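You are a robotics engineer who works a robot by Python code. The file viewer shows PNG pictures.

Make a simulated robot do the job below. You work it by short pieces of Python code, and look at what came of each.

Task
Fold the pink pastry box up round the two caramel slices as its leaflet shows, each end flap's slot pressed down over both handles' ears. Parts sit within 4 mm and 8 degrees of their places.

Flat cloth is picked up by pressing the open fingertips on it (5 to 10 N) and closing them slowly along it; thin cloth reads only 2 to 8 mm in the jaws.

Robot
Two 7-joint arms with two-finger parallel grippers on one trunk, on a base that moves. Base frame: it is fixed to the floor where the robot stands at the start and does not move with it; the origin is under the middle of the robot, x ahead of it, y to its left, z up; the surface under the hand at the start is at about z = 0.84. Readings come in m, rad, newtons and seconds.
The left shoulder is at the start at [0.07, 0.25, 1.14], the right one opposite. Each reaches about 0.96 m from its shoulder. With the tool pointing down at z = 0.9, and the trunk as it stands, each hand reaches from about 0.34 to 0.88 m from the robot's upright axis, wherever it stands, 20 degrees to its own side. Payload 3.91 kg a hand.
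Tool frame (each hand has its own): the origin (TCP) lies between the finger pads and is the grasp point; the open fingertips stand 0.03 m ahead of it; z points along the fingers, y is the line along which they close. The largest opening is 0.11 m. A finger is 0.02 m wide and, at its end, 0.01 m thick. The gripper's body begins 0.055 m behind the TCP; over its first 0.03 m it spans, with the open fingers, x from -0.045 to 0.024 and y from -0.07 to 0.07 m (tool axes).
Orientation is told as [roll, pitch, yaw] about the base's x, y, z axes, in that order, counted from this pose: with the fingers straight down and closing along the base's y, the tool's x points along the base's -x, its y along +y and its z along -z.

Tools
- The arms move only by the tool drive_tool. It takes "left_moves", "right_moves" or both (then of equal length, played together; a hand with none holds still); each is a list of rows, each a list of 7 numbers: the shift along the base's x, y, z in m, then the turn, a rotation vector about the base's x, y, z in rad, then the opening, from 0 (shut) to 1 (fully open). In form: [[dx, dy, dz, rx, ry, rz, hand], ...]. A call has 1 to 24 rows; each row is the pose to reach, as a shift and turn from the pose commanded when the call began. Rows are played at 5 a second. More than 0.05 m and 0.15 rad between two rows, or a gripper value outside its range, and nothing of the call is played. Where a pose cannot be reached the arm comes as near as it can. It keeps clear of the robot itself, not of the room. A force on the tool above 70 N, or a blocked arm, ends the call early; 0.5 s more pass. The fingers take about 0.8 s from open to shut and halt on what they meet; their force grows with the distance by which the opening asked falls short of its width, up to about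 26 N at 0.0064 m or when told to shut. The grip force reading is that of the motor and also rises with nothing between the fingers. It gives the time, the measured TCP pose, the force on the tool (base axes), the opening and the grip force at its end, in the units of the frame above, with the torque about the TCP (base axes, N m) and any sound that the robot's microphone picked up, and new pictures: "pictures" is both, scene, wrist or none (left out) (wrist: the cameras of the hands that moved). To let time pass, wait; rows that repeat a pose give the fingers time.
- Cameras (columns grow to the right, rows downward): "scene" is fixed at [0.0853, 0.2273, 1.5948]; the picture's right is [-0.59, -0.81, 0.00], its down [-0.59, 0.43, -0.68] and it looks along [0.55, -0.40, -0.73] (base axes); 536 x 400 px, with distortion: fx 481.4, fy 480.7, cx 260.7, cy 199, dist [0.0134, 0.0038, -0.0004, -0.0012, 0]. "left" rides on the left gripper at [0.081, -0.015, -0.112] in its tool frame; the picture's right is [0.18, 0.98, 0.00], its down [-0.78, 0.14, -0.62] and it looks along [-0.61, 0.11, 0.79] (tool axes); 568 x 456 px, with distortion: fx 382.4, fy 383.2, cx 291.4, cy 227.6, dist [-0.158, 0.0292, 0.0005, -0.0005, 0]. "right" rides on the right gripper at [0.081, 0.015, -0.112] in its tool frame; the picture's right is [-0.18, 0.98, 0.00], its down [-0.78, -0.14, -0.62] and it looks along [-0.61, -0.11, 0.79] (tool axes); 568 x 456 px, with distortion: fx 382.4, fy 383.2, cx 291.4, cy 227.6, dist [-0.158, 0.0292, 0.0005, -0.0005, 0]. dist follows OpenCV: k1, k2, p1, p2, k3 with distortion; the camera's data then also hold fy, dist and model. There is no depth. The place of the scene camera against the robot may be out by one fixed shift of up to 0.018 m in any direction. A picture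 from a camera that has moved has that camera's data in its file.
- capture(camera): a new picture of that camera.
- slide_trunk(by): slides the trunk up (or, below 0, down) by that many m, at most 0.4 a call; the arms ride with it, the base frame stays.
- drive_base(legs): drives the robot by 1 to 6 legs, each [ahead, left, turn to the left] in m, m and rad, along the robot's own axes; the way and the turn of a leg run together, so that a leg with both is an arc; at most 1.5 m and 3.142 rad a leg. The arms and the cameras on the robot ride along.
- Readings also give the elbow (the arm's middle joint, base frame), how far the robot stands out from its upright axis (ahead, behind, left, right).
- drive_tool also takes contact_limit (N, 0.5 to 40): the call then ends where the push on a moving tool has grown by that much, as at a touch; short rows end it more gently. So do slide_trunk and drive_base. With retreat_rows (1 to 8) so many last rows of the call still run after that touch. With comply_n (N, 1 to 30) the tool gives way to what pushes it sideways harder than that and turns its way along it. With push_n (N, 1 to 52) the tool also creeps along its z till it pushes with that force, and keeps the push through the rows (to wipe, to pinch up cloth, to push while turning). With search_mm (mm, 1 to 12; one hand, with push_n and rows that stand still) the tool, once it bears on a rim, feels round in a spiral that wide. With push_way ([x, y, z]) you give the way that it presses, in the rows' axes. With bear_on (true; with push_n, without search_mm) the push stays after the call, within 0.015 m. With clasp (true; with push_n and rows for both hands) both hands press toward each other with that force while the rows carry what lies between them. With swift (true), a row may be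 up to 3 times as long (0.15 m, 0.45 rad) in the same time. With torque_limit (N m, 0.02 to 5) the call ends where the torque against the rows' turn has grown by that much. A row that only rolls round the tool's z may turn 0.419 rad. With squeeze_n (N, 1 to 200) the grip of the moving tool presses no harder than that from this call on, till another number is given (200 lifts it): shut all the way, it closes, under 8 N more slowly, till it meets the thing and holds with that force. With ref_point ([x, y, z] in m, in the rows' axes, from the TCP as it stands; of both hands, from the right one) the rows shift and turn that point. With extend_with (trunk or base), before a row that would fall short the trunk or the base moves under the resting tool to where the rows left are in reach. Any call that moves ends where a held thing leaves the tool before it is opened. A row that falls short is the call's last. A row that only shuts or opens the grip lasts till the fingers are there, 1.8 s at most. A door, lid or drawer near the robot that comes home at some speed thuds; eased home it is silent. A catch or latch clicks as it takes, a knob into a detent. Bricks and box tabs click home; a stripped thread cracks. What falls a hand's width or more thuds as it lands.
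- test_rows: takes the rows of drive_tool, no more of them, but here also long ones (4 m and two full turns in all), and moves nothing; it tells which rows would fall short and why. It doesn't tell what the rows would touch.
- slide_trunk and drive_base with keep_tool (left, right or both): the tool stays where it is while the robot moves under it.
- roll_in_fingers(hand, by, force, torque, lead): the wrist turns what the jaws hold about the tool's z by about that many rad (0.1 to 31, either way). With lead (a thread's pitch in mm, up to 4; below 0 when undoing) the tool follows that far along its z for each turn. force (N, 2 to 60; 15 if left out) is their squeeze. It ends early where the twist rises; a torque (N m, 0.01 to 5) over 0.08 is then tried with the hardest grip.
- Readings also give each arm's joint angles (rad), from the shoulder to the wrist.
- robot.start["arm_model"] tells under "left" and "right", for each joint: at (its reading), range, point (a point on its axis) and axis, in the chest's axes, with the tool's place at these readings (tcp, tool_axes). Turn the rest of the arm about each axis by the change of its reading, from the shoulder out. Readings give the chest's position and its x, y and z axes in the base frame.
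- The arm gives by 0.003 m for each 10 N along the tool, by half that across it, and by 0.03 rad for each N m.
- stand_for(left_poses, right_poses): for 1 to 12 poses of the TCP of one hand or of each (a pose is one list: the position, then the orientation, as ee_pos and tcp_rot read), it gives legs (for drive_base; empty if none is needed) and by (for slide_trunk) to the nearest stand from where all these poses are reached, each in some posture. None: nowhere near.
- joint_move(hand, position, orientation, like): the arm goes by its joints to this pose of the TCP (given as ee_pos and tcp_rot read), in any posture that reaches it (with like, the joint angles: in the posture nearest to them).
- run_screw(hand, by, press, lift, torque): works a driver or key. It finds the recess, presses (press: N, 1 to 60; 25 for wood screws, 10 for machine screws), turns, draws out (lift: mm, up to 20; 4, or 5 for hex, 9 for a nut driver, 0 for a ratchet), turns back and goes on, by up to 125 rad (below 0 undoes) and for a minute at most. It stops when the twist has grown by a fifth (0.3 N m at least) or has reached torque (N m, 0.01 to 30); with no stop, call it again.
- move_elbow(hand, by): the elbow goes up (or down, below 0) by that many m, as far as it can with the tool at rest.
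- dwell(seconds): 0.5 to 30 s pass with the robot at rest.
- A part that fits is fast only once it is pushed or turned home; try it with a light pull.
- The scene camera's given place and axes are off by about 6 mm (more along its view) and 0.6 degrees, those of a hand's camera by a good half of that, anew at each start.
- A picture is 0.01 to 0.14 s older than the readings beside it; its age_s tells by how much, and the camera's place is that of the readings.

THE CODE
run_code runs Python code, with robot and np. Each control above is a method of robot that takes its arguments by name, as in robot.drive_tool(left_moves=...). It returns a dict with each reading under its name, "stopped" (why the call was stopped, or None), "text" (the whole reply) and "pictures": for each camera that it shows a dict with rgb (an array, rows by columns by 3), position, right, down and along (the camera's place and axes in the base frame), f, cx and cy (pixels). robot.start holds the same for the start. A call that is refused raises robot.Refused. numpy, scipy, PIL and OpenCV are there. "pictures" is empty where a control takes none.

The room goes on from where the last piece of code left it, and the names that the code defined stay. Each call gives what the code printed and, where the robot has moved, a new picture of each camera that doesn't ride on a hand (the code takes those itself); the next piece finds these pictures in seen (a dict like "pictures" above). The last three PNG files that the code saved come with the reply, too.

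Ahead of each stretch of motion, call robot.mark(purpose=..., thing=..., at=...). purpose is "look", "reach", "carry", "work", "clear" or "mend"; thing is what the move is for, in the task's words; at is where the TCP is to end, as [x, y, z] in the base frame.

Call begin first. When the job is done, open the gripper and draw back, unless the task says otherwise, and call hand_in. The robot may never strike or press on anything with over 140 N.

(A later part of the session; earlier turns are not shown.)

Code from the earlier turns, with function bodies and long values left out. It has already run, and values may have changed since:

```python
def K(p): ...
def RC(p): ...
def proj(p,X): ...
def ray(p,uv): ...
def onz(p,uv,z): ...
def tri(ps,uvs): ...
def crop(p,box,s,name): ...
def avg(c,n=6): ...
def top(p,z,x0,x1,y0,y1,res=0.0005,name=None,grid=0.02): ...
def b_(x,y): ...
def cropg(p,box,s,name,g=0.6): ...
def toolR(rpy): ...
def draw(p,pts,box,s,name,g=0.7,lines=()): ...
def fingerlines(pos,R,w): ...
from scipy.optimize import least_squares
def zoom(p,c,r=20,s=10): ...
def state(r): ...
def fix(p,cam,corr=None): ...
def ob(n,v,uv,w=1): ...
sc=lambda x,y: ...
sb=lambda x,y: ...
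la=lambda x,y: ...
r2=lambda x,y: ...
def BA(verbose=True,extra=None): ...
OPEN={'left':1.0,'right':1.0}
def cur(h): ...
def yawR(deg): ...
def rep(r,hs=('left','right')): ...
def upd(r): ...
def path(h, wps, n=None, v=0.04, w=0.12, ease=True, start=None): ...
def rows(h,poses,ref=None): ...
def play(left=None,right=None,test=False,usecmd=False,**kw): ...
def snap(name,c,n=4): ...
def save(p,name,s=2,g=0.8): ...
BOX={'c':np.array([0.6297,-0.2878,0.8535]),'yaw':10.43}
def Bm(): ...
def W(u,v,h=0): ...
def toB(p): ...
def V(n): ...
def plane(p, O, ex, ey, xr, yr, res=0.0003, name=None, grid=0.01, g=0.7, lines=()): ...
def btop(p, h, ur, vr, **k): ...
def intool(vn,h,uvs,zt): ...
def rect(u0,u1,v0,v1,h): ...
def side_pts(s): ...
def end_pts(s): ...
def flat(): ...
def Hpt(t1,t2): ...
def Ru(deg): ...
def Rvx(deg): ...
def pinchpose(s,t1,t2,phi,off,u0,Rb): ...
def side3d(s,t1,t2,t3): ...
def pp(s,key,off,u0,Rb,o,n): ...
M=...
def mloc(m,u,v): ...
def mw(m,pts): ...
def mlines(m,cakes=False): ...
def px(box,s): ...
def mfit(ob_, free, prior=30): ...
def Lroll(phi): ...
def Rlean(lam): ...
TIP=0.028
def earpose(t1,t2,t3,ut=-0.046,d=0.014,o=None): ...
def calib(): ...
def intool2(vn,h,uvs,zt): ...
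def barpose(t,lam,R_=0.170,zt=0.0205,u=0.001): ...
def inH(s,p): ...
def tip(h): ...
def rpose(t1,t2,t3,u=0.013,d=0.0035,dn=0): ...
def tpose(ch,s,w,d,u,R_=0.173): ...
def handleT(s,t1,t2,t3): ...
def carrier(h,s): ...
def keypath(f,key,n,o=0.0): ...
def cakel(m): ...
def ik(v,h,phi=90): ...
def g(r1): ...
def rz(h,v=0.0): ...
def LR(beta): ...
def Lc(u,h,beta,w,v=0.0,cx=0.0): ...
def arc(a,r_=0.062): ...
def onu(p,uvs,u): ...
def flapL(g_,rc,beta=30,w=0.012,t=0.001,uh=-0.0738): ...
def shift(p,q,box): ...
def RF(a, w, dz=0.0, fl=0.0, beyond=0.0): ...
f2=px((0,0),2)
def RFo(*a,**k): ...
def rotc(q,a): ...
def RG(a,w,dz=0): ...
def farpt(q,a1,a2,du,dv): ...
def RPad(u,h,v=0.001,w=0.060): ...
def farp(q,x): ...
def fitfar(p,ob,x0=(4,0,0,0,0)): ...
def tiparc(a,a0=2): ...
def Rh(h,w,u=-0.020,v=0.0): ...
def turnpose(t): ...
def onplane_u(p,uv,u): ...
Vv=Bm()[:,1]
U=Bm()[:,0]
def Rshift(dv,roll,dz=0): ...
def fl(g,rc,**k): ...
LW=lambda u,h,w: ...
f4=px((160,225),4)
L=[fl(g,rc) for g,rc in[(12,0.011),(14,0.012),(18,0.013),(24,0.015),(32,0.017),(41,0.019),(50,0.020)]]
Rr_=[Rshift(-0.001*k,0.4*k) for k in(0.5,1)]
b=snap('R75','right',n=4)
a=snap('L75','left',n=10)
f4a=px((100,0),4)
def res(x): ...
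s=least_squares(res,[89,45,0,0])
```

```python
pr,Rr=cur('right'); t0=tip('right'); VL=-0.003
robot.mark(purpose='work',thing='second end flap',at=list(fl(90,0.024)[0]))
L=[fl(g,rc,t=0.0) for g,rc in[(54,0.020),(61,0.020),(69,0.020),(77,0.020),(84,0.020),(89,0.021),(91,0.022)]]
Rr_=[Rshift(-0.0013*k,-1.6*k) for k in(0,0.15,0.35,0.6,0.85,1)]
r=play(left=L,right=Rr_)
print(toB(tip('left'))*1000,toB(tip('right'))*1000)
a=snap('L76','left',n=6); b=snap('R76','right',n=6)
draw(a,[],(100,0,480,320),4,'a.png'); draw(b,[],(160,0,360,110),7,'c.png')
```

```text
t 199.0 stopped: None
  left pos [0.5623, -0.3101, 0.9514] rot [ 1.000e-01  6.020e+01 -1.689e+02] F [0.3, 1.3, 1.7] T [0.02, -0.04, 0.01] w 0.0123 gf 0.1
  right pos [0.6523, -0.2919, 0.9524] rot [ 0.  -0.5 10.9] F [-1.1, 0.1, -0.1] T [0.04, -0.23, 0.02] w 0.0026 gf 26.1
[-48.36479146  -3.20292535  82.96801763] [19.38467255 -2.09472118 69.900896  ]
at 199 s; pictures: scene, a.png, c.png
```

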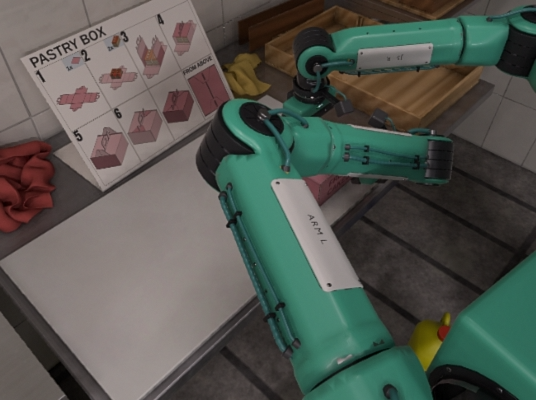

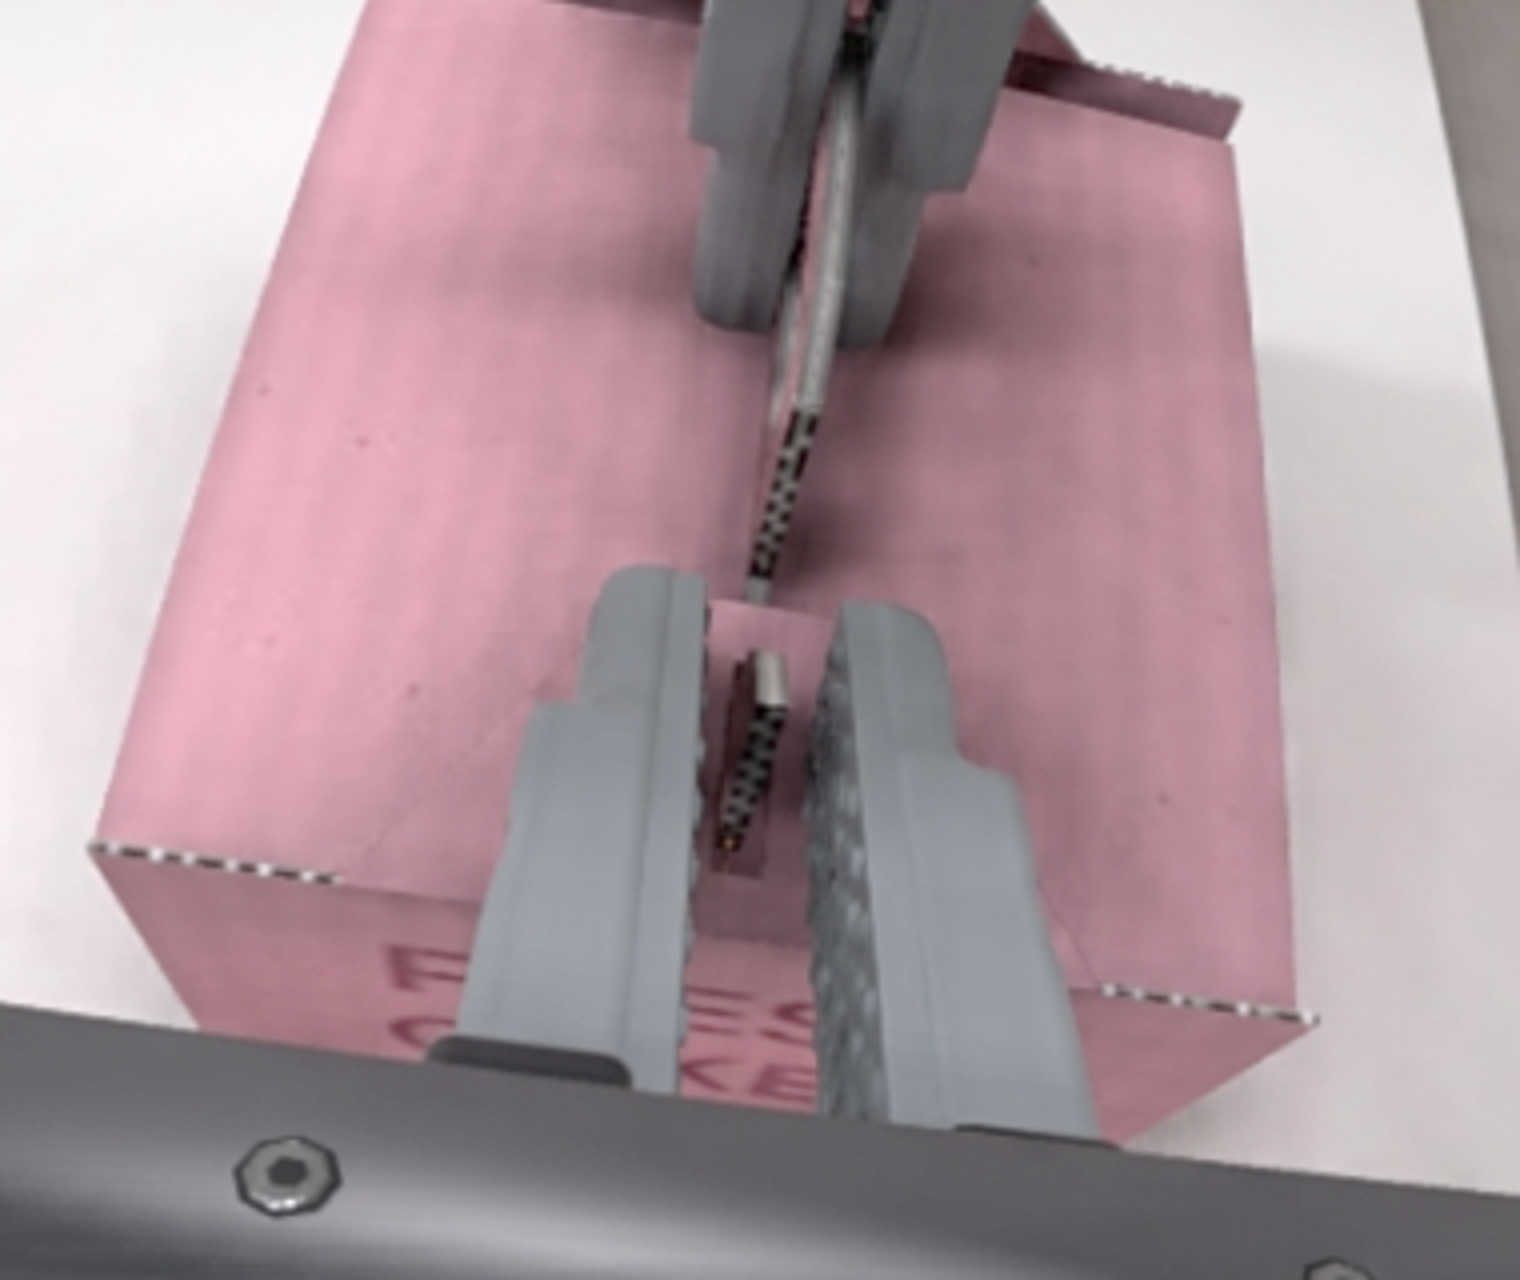

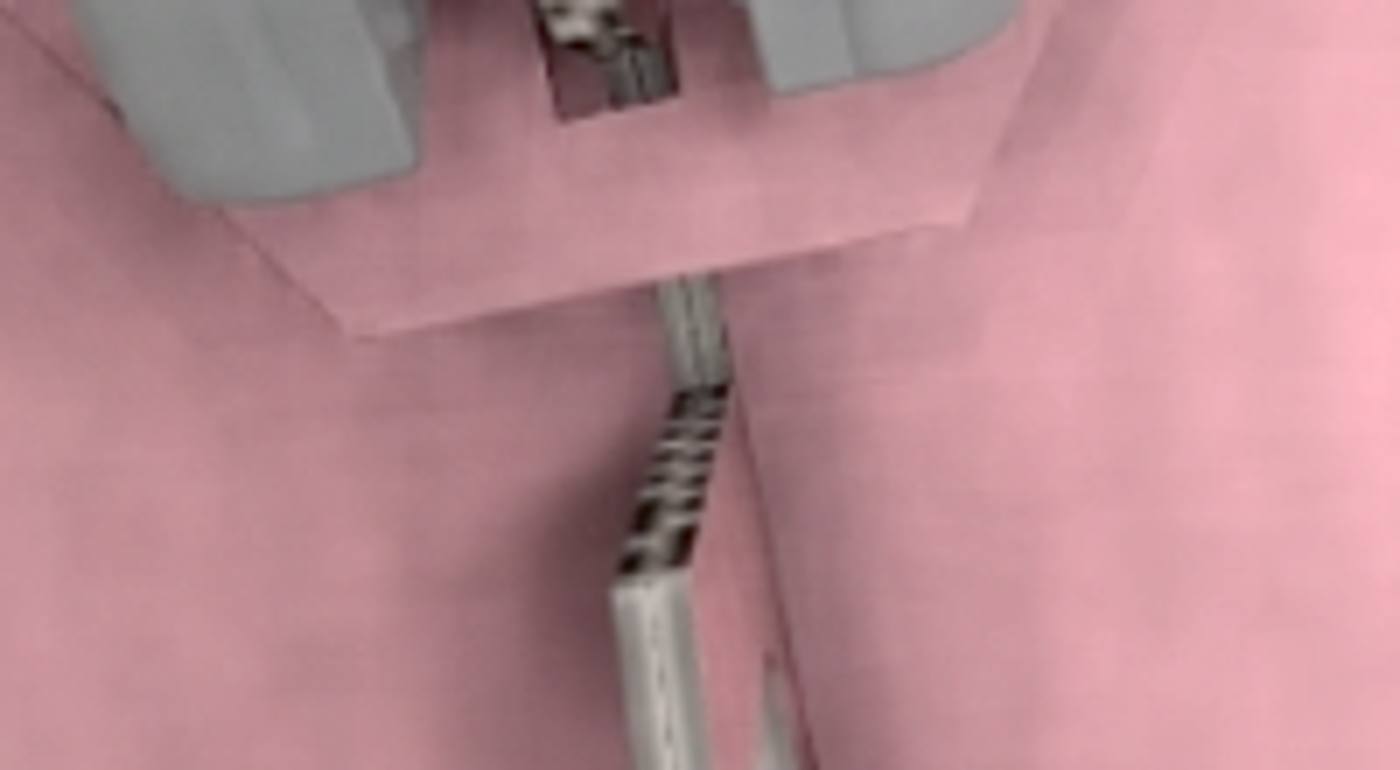

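```python
pl,Rl=cur('left'); pr,Rr=cur('right')
robot.mark(purpose='work',thing='second end flap, pressed over the ears',at=list(pl+U*0.007+[0,0,-0.003]))
prof=[(0.001,0.002,0,0.0004),(0.002,0.0035,0,0.0008),(0.004,0.005,0.0005,0.001),(0.006,0.0065,0.002,0.001),(0.008,0.008,0.004,0.001),(0.009,0.0095,0.006,0.001),(0.010,0.0105,0.0075,0.001),(0.0105,0.011,0.0085,0.001)]
prof+=[prof[-1]]*3
L=[(pl+U*du+[0,0,-dz],Rl,OPEN['left']) for du,dz,dr,dv in prof]
Rr_=[(pr+[0,0,dr]-Vv*dv,Rr,0) for du,dz,dr,dv in prof]
r=play(left=L,right=Rr_,squeeze_n=26)
print(r['text'])
print(toB(tip('left'))*1000, toB(tip('right'))*1000)
a=snap('L77','left',n=6); b=snap('R77','right',n=6)
draw(a,[],(100,0,480,320),4,'a.png'); draw(b,[],(160,0,360,110),7,'c.png')
```

```text
t 201.3 stopped: None
  left pos [0.5716, -0.3084, 0.9468] rot [   0.7   61.5 -168.4] F [0.3, -1.3, 22.9] T [0.11, -0.46, 0.0] w 0.0123 gf 0.1
  right pos [0.6511, -0.2934, 0.9528] rot [ 0.  -0.2 10.8] F [-4.9, -0.2, -12.9] T [0.09, -0.26, -0.02] w 0.0026 gf 26.1
time: 201.3
left_ee_pos: [0.5716, -0.3084, 0.9468]
left_tcp_rot: [0.012, 1.074, -2.939]
left_contact_force: [0.3, -1.3, 22.9]
left_mean force: [0.49, -0.57, 22.49]
left_wrist_torque: [0.11, -0.46, 0.0]
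left_grip_width: 0.0123
left_finger_force: 0.1
left_joint angles: [1.721, -0.201, -1.984, 1.642, 0.747, -1.674, -0.977]
left_elbow: [0.4553, -0.0101, 1.1983]
right_ee_pos: [0.6511, -0.2934, 0.9528]
right_tcp_rot: [0.0, -0.004, 0.188]
right_contact_force: [-4.9, -0.2, -12.9]
right_mean force: [-4.45, 0.32, -12.74]
right_wrist_torque: [0.09, -0.26, -0.02]
right_grip_width: 0.0026
right_finger_force: 26.1
right_joint angles: [1.623, 0.518, -1.655, 1.513, -1.527, 1.513, -2.339]
right_elbow: [0.4267, -0.5917, 1.1657]
left joints allow a turn about the tool's z of: [1.745, -4.538]
right joints allow a turn about the tool's z of: [5.411, -0.524]
trunk travel left (down, up): [-0.583, 0.357]
robot x, y, heading: [0.0012, -0.1557, -0.002]
stands out: [0.704, 0.29, 0.319, 0.508]
chest position: [0.0031, -0.1613, 1.1472]
chest axes: [[1.0, 0.0002, -0.0035], [-0.0002, 1.0, 0.0012], [0.0035, -0.0012, 1.0]]
[-38.58229293  -3.35380165  78.95583617] [17.81681995 -3.34887917 70.300224  ]
at 201 s; pictures: scene, a.png, c.png
```

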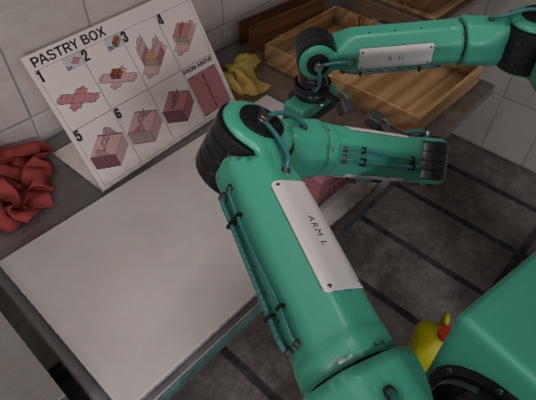

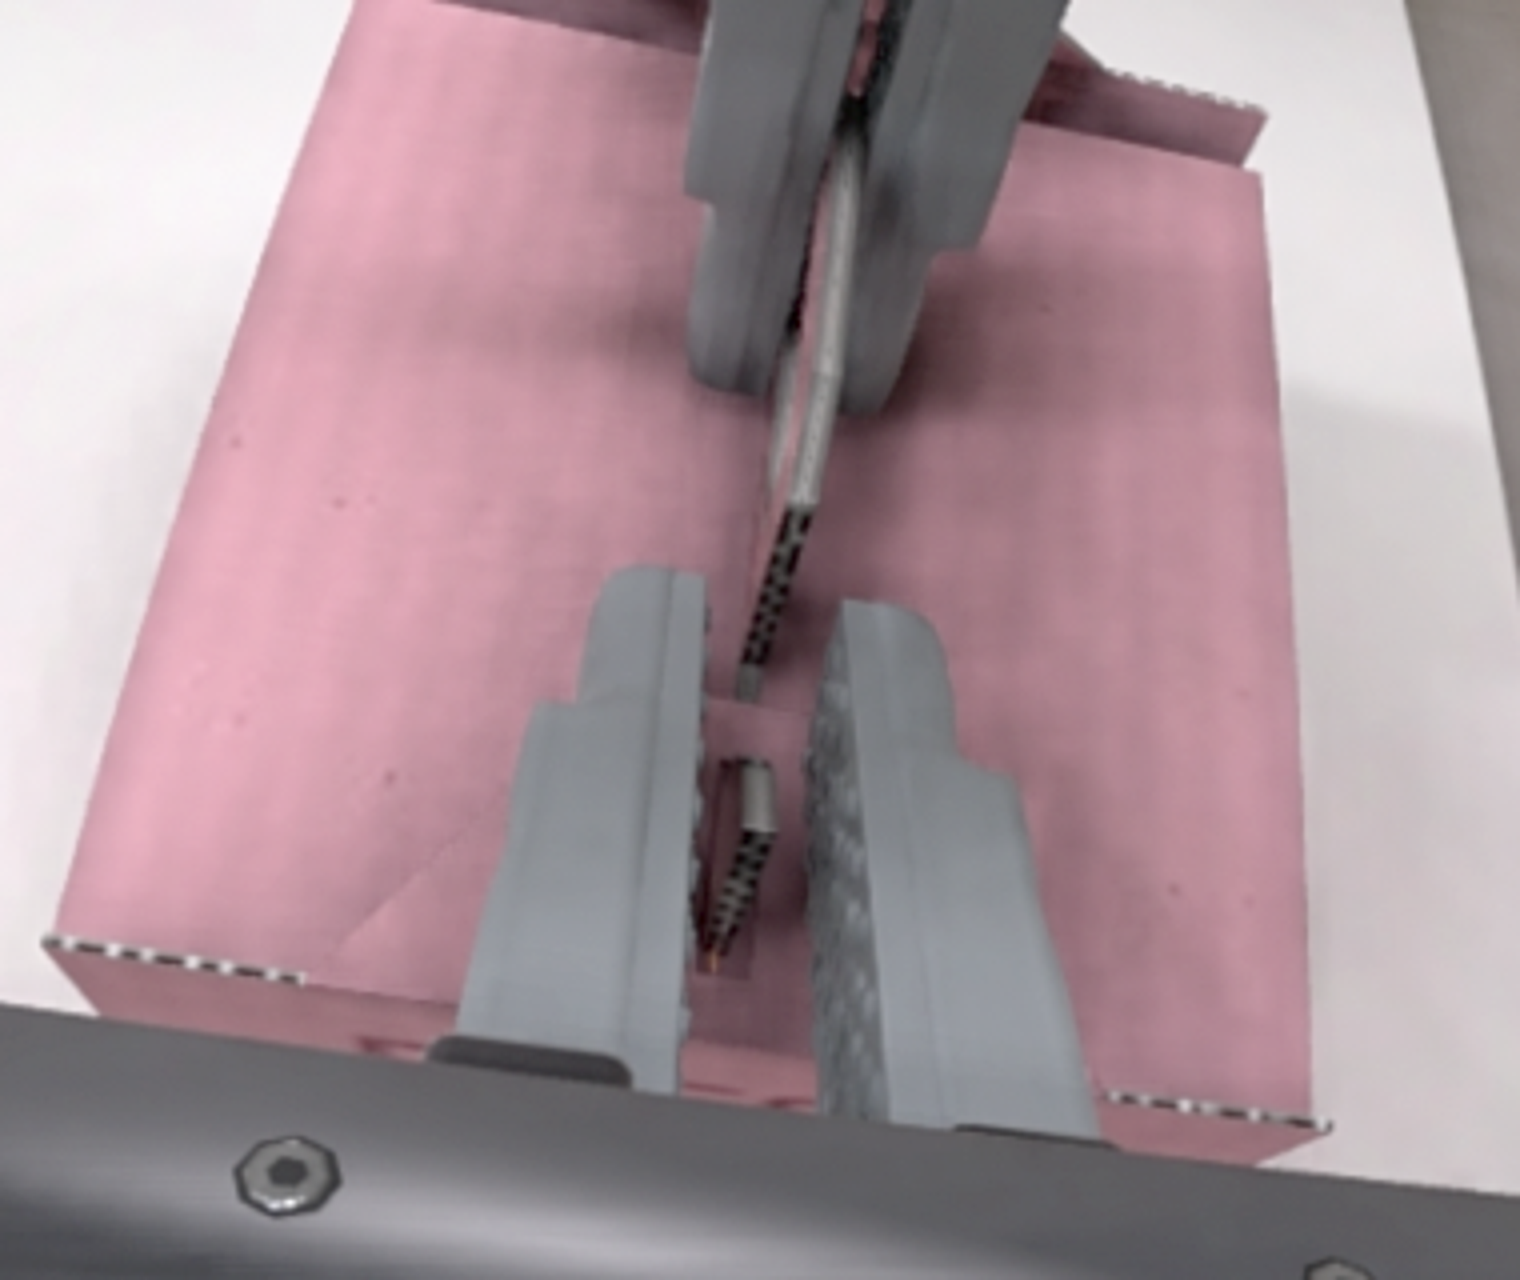

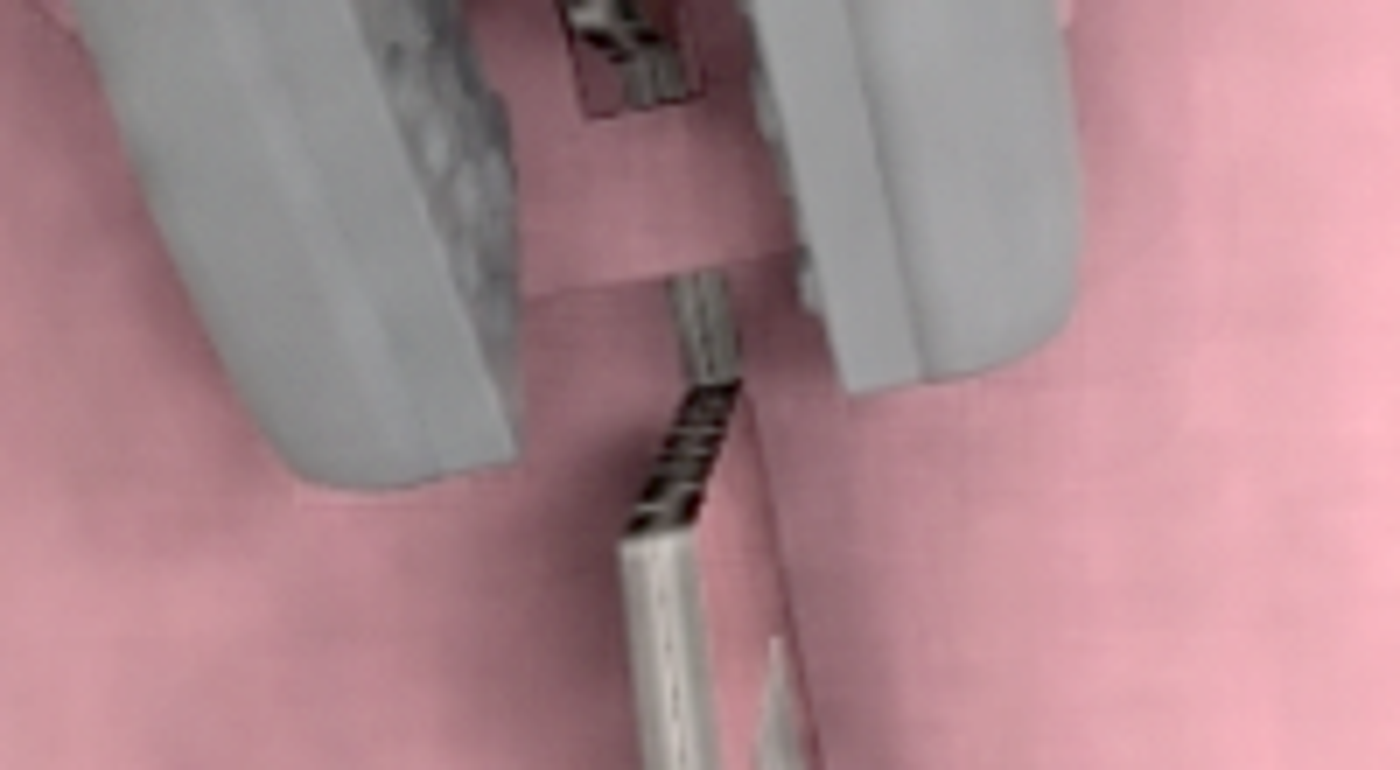

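```python
b=V('R77'); draw(b,[],(160,225,460,310),4,'b.png')
pl,Rl=cur('left'); pr,Rr=cur('right')
robot.mark(purpose='work',thing='second end flap, ease the press',at=list(pl))
s=[0.2,0.5,0.8,1,1,1]
L=[(pl-U*0.004*k+[0,0,0.0065*k],Rl,OPEN['left']) for k in s]
Rr_=[(pr+[0,0,-0.0075*k],Rr,0) for k in s]
r=play(left=L,right=Rr_)
print(r.get('left_mean force'),r.get('right_mean force'))
print(toB(tip('left'))*1000, toB(tip('right'))*1000)
a=snap('L78','left',n=6); b=snap('R78','right',n=6)
draw(a,[],(100,0,480,320),4,'a.png'); draw(b,[],(0,0,568,330),2,'c.png')
```

```text
t 202.6 stopped: None
  left pos [0.5682, -0.3083, 0.9476] rot [   0.3   60.6 -168.7] F [0.6, -0.5, 6.3] T [0.06, -0.13, 0.01] w 0.0123 gf 0.0
  right pos [0.651, -0.2944, 0.9518] rot [ 0.2  0.3 10.7] F [-2.2, 0.4, -0.7] T [-0.03, 0.24, -0.08] w 0.0025 gf 26.2
[0.15, -0.31, 6.43] [-2.18, -0.48, -0.18]
[-42.12294141  -2.58312793  79.36292893] [17.28212266 -4.22986025 69.300476  ]
at 203 s; pictures: scene, b.png, a.png, c.png
```

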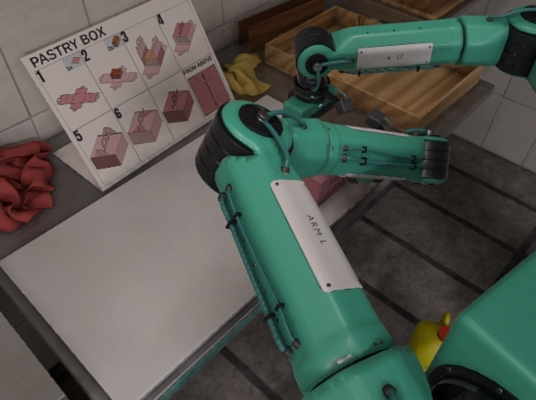

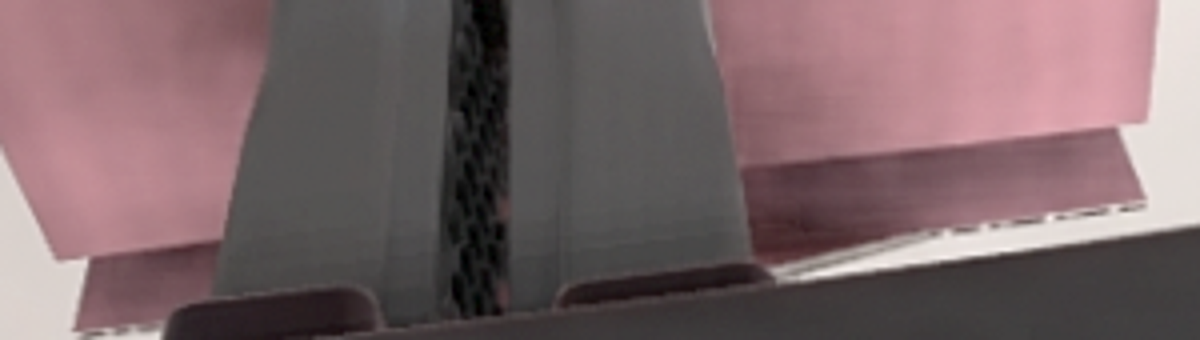

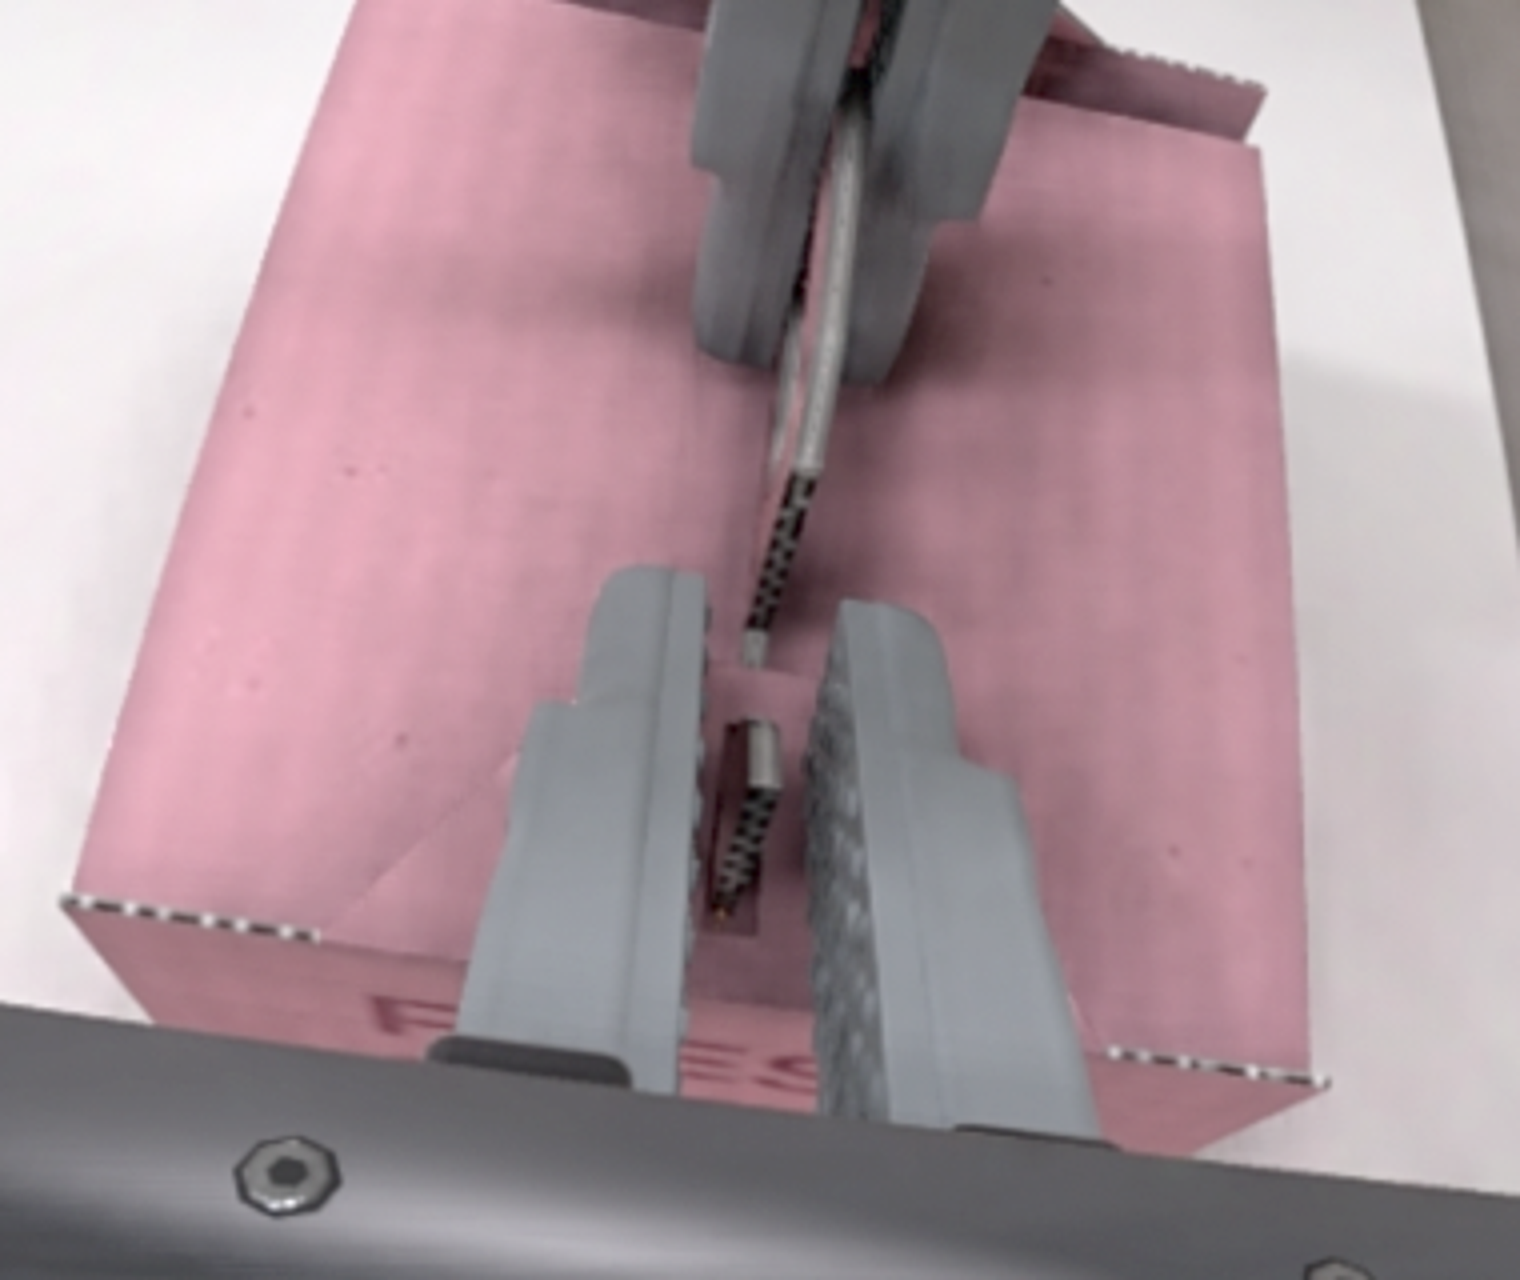

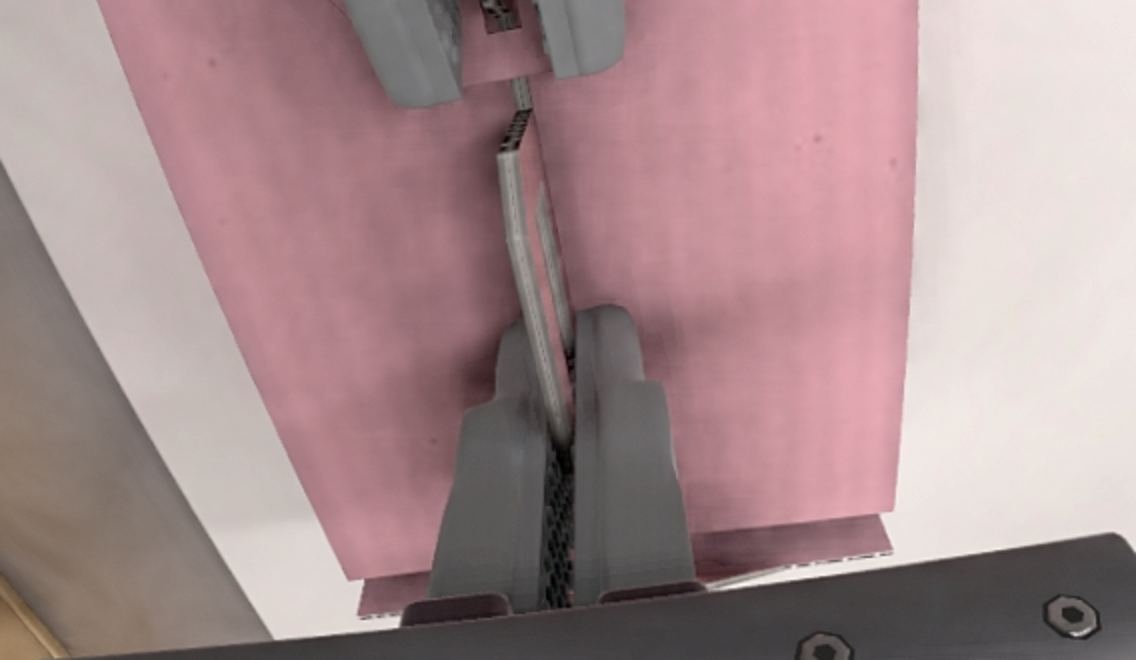

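```python
pl,Rl=cur('left'); pr,Rr=cur('right')
robot.mark(purpose='reach',thing='near ears, to hold the box',at=list(pl))
s=[0.4,0.8,1,1,1,1,1]
wl=[0.012,0.0085,0.005,0.002,0,0,0]
L=[(pl+[0,0,0.0015*k]-U*0.002*k,Rl,w/0.11) for k,w in zip(s,wl)]
Rr_=[(pr+[0,0,0.0012*k],Rvx(0.5*k)@Rr,0) for k in s]
r=play(left=L,right=Rr_,squeeze_n=20)
print(toB(tip('left'))*1000, toB(tip('right'))*1000)
pr,Rr=cur('right'); Rv=yawR(BOX['yaw']); VR=-0.0035
RV=lambda u,h,w=0.012:(W(u,VR,h+TIP),Rv,w/0.11)
robot.mark(purpose='reach',thing='first end wall and flap',at=list(RV(0.098,0.112)[0]))
ps=[(pr,Rr,0.055),(pr+[0,0,0.003],Rr,0.12)]
ps+=path('right',[RV(0.022,0.092,0.016),RV(0.034,0.116,0.016),RV(0.070,0.121,0.014),RV(0.098,0.112,0.012)],start=ps[-1],v=0.02)
print(len(ps))
r=play(right=ps); rep(r,['left'])
a=snap('L79','left',n=6); b=snap('R79','right',n=6)
draw(a,[],(100,0,480,320),3,'a.png'); draw(b,[],(0,0,568,330),2,'c.png')
```

```text
t 204.7 stopped: None
  left pos [0.5652, -0.3097, 0.9487] rot [   0.3   60.2 -168.7] F [1.7, -1.1, 5.5] T [0.0, -0.12, -0.03] w 0.002 gf 19.0
  right pos [0.6513, -0.2934, 0.9532] rot [ 0.2  0.6 11.1] F [-2.3, 1.0, 0.1] T [0.05, 0.08, -0.13] w 0.0025 gf 25.9
[-45.44003514  -3.4355842   80.26826143] [17.6204422  -3.27646426 70.70162398]
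10
t 207.3 stopped: None
  right pos [0.7305, -0.2786, 0.9954] rot [-0.2 -0.3 10.7] F [-0.5, 1.1, 0.0] T [-0.02, 0.0, 0.0] w 0.0127 gf 0.0
t 207.3 stopped: None
  left pos [0.5657, -0.309, 0.948] rot [   0.3   60.  -168.8] F [1.5, -0.2, 4.4] T [-0.03, 0.02, -0.06] w 0.002 gf 19.3
at 207 s; pictures: scene, a.png, c.png
```

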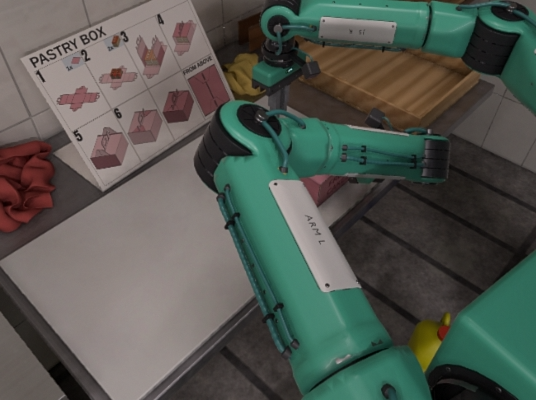

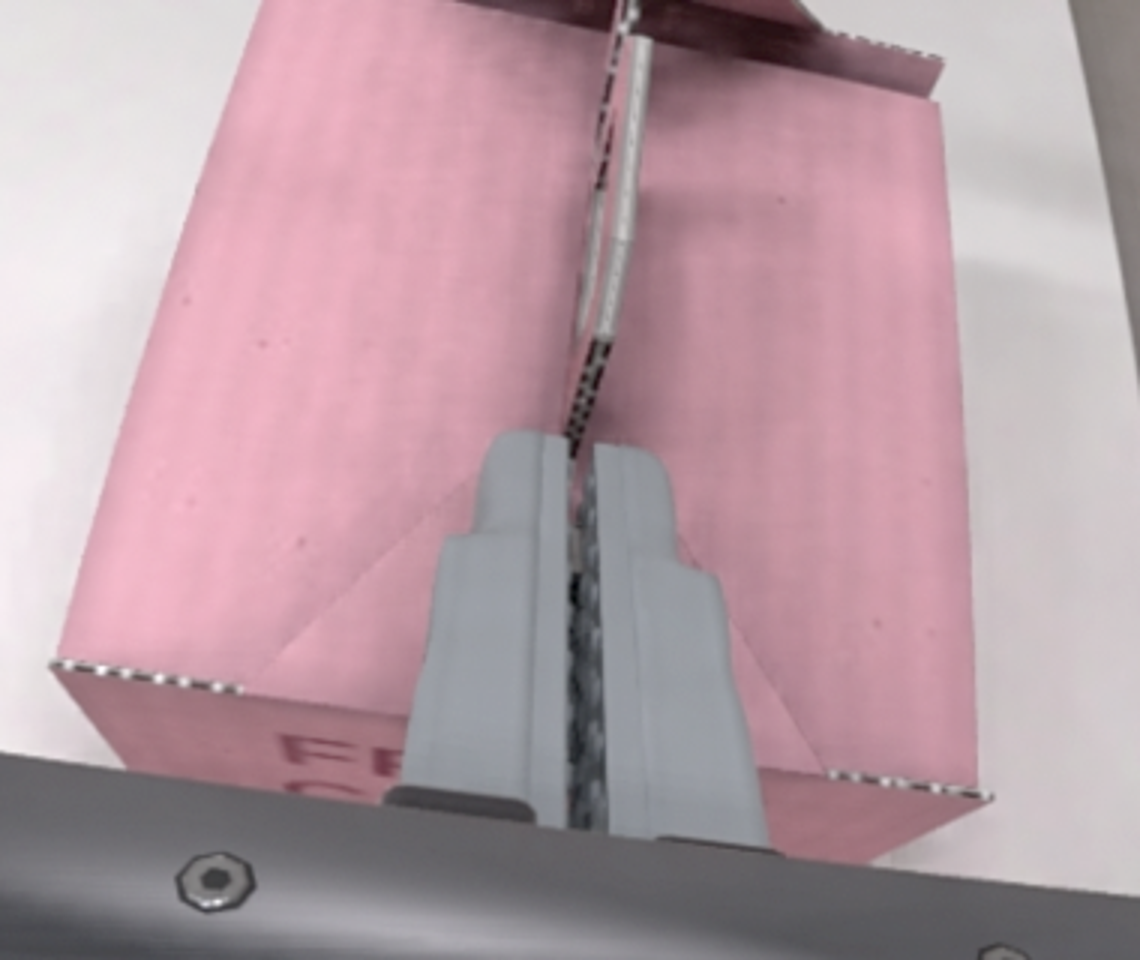

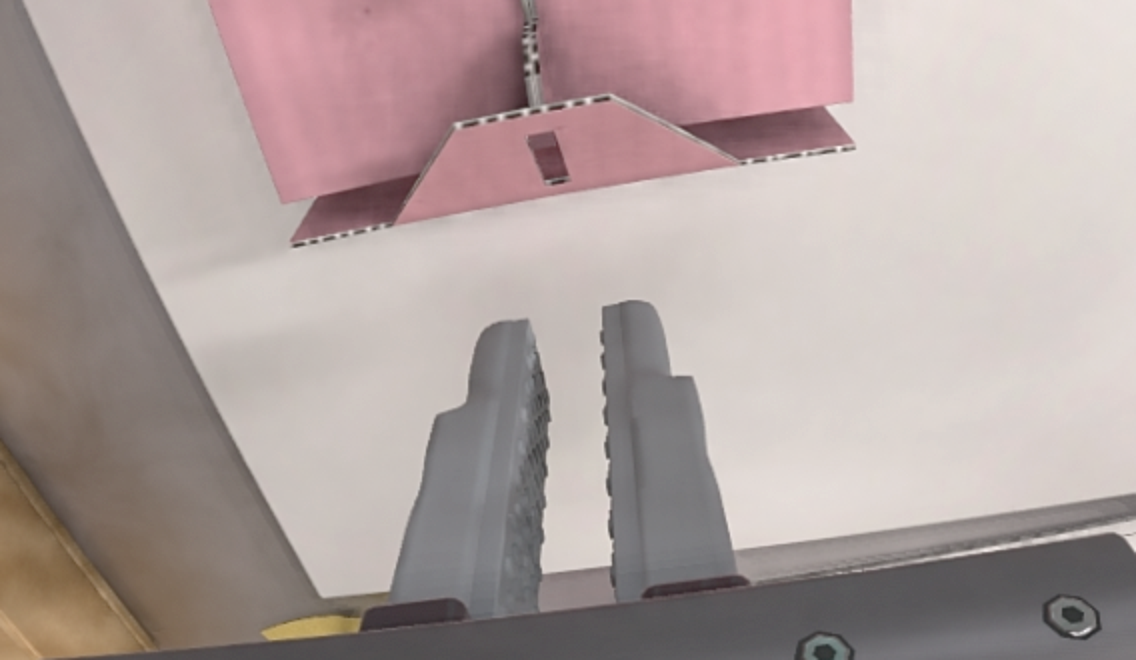

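```python
mfit([(b,(70.5,-134),f2(281,204)),(b,(70.5,134),f2(853,101)),(b,(144,-66),f2(291,245)),(b,(144,66),f2(857,149)),(b,(183.5,-14.5),f2(455,126)),(b,(183.5,14.5),f2(612,96)),(b,(144,-40),f2(396,225)),(b,(144,40),f2(742,162)),
      (a,(-144,66),px((100,0),3)(50,665)),(a,(-144,-66),px((100,0),3)(994,798)),(a,(70.5,-134),px((100,0),3)(940,103)),(a,(144,-66),px((100,0),3)(945,59))],['x','y','yaw','f1','f2','n1'],prior=200)
M['n2']=90
draw(b,[],(200,0,340,110),9,'c.png',lines=[])
draw(b,[],(100,0,460,140),4,'b.png',lines=mlines(M))
print(toB(tip('left'))*1000, toB(tip('right'))*1000)
```

```text
{'x': 0.6348, 'y': -0.2963, 'yaw': 10.7, 'f1': 83.9, 'f2': 47.2, 'n1': 87.6} res mm [2.  2.2 1.9 1.7 0.7 0.7 0.9 1.1 0.9 0.4 2.4 2.7]
[-46.03042878   0.45675121  79.51963761] [ 97.45661646  -0.42404915 112.90072799]
at 207 s; pictures: c.png, b.png
```

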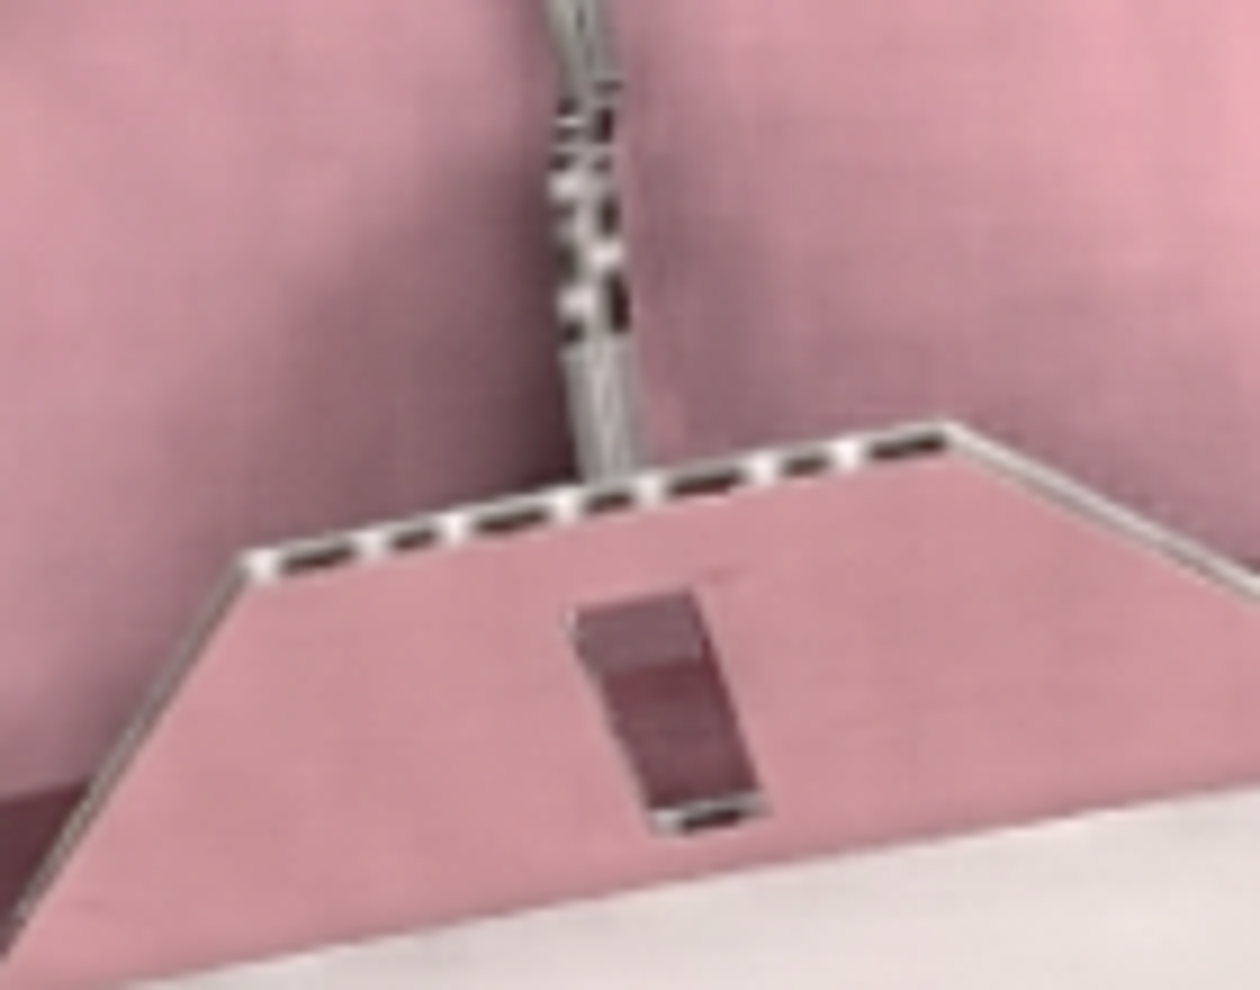

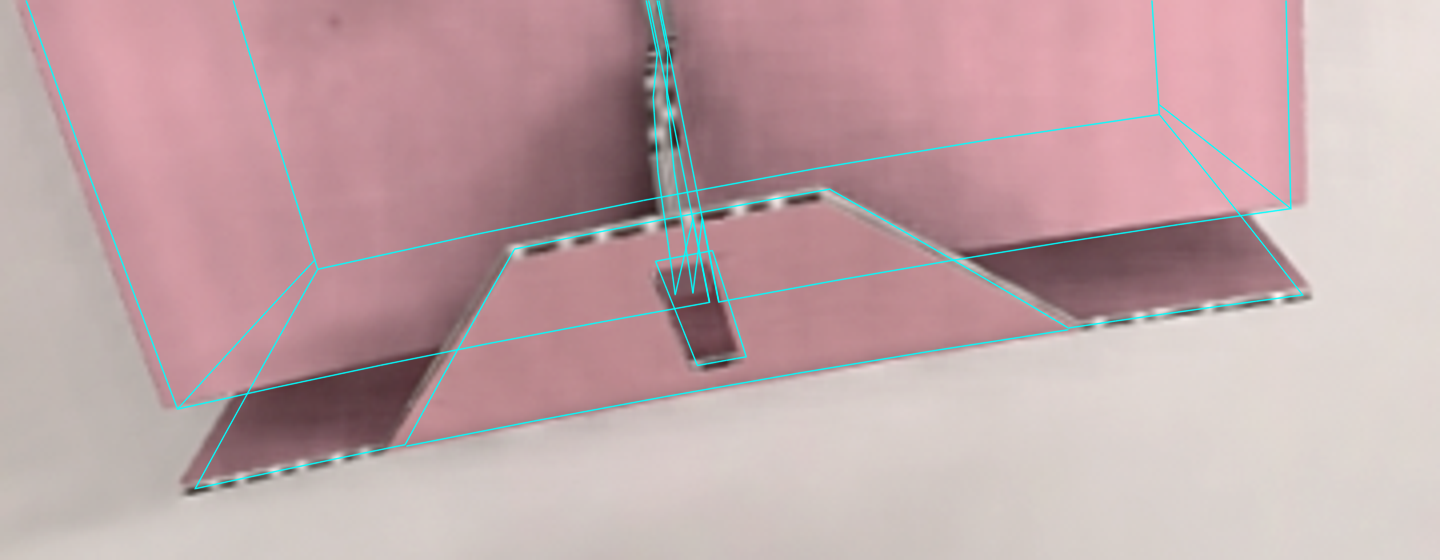

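```python
f3a=px((100,0),3)
M0=dict(M)
ob=[(b,(70.5,-134),f2(281,204)),(b,(70.5,134),f2(853,101)),(b,(144,-66),f2(291,245)),(b,(144,66),f2(857,149)),(b,(183.5,-14.5),f2(455,126)),(b,(183.5,14.5),f2(612,96)),(b,(144,-40),f2(396,225)),(b,(144,40),f2(742,162)),
      (a,(-144,66),f3a(50,665)),(a,(-144,-66),f3a(994,798)),(a,(70.5,-134),f3a(940,103)),(a,(144,-66),f3a(945,59))]
def res(x):
    m=dict(M); m.update(zip(['x','y','z','yaw','pitch','f1','f2','n1'],x))
    return np.concatenate([(proj(p,mw(m,[np.array(q)/1000]))[0]-uv) for p,q,uv in ob]+[[(x[7]-90)*1.0]])
s=least_squares(res,[M['x'],M['y'],M['z'],M['yaw'],0,83,47,90],x_scale=[.001,.001,.001,1,1,1,1,1]); print(np.round(s.x,4),np.round(s.fun,1))
m=dict(M); m.update(zip(['x','y','z','yaw','pitch','f1','f2','n1'],s.x))
for q in[(144,0),(176.5,0),(183.5,0),(61,229.5),(72,0),(-72,0)]: print(q,np.round(toB(mw(m,[np.array(q)/1000])[0])*1000,1))
```

```text
[ 0.635  -0.296   0.8567 10.6703 -1.5272 83.6145 45.2119 88.9103] [ 0.4 -0.2 -0.7  0.1  0.4  0.6  0.2 -0.7 -0.3  0.   2.3 -0.4 -0.6 -0.2
  0.1  0.8  0.6 -0.5  0.2  0.3  1.3  0.8  0.8  0.4 -1.1]
(144, 0) [78.3  0.3 75.9]
(176.5, 0) [ 57.3   0.3 100.6]
(183.5, 0) [ 52.7   0.3 106. ]
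(61, 229.5) [ 58.6   0.8 103.6]
(72, 0) [72.2  0.3  4.1]
(-72, 0) [-71.7   0.3   0.3]
at 207 s; pictures: none, as the robot has not moved
```

```python
pl,Rl=cur('left'); VR=0.0003; Rv=yawR(BOX['yaw']); U=Bm()[:,0]; Vv=Bm()[:,1]
piv=W(-0.072,0,0)
L=[(piv+Rvx(t)@(pl-piv),Rvx(t)@Rl,0) for t in(0.3,0.7,1.1,1.4,1.4)]
robot.mark(purpose='work',thing='first end wall',at=list(RV(0.083,0.066)[0]))
Rr_=[RV(0.098,0.106),RV(0.098,0.092),RV(0.097,0.078),RV(0.095,0.068),RV(0.093,0.066)]
r=play(left=L,right=Rr_)
r=play(right=[RV(u/1000,0.066) for u in(91,89,87,85,83.5,82,81)],contact_limit=4); rep(r,['left'])
print(toB(tip('left'))*1000, toB(tip('right'))*1000)
a=snap('L80','left',n=6); b=snap('R80','right',n=6)
draw(a,[],(100,0,480,320),3,'a.png'); draw(b,[],(100,0,460,260),4,'c.png')
```

```text
t 208.6 stopped: None
  left pos [0.569, -0.3089, 0.9483] rot [   0.3   58.6 -168.8] F [1.4, 0.2, 4.7] T [-0.02, 0.0, -0.02] w 0.0018 gf 19.8
  right pos [0.7279, -0.2798, 0.9477] rot [ 0.   0.1 10.7] F [-0.2, -0.6, -0.1] T [-0.02, -0.03, 0.03] w 0.0127 gf 0.0
t 210.3 stopped: None
  right pos [0.7153, -0.2807, 0.9511] rot [ 0.   0.  10.7] F [1.7, 0.0, -0.4] T [0.0, -0.03, 0.02] w 0.0127 gf 0.5
t 210.3 stopped: None
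  left pos [0.5689, -0.3088, 0.9484] rot [   0.3   58.6 -168.7] F [0.8, 0.2, 3.9] T [0.0, -0.02, -0.03] w 0.0018 gf 19.7
[-4.32059067e+01  7.64249217e-02  7.93176588e+01] [81.96289303  0.44323755 68.6       ]
at 210 s; pictures: scene, a.png, c.png
```

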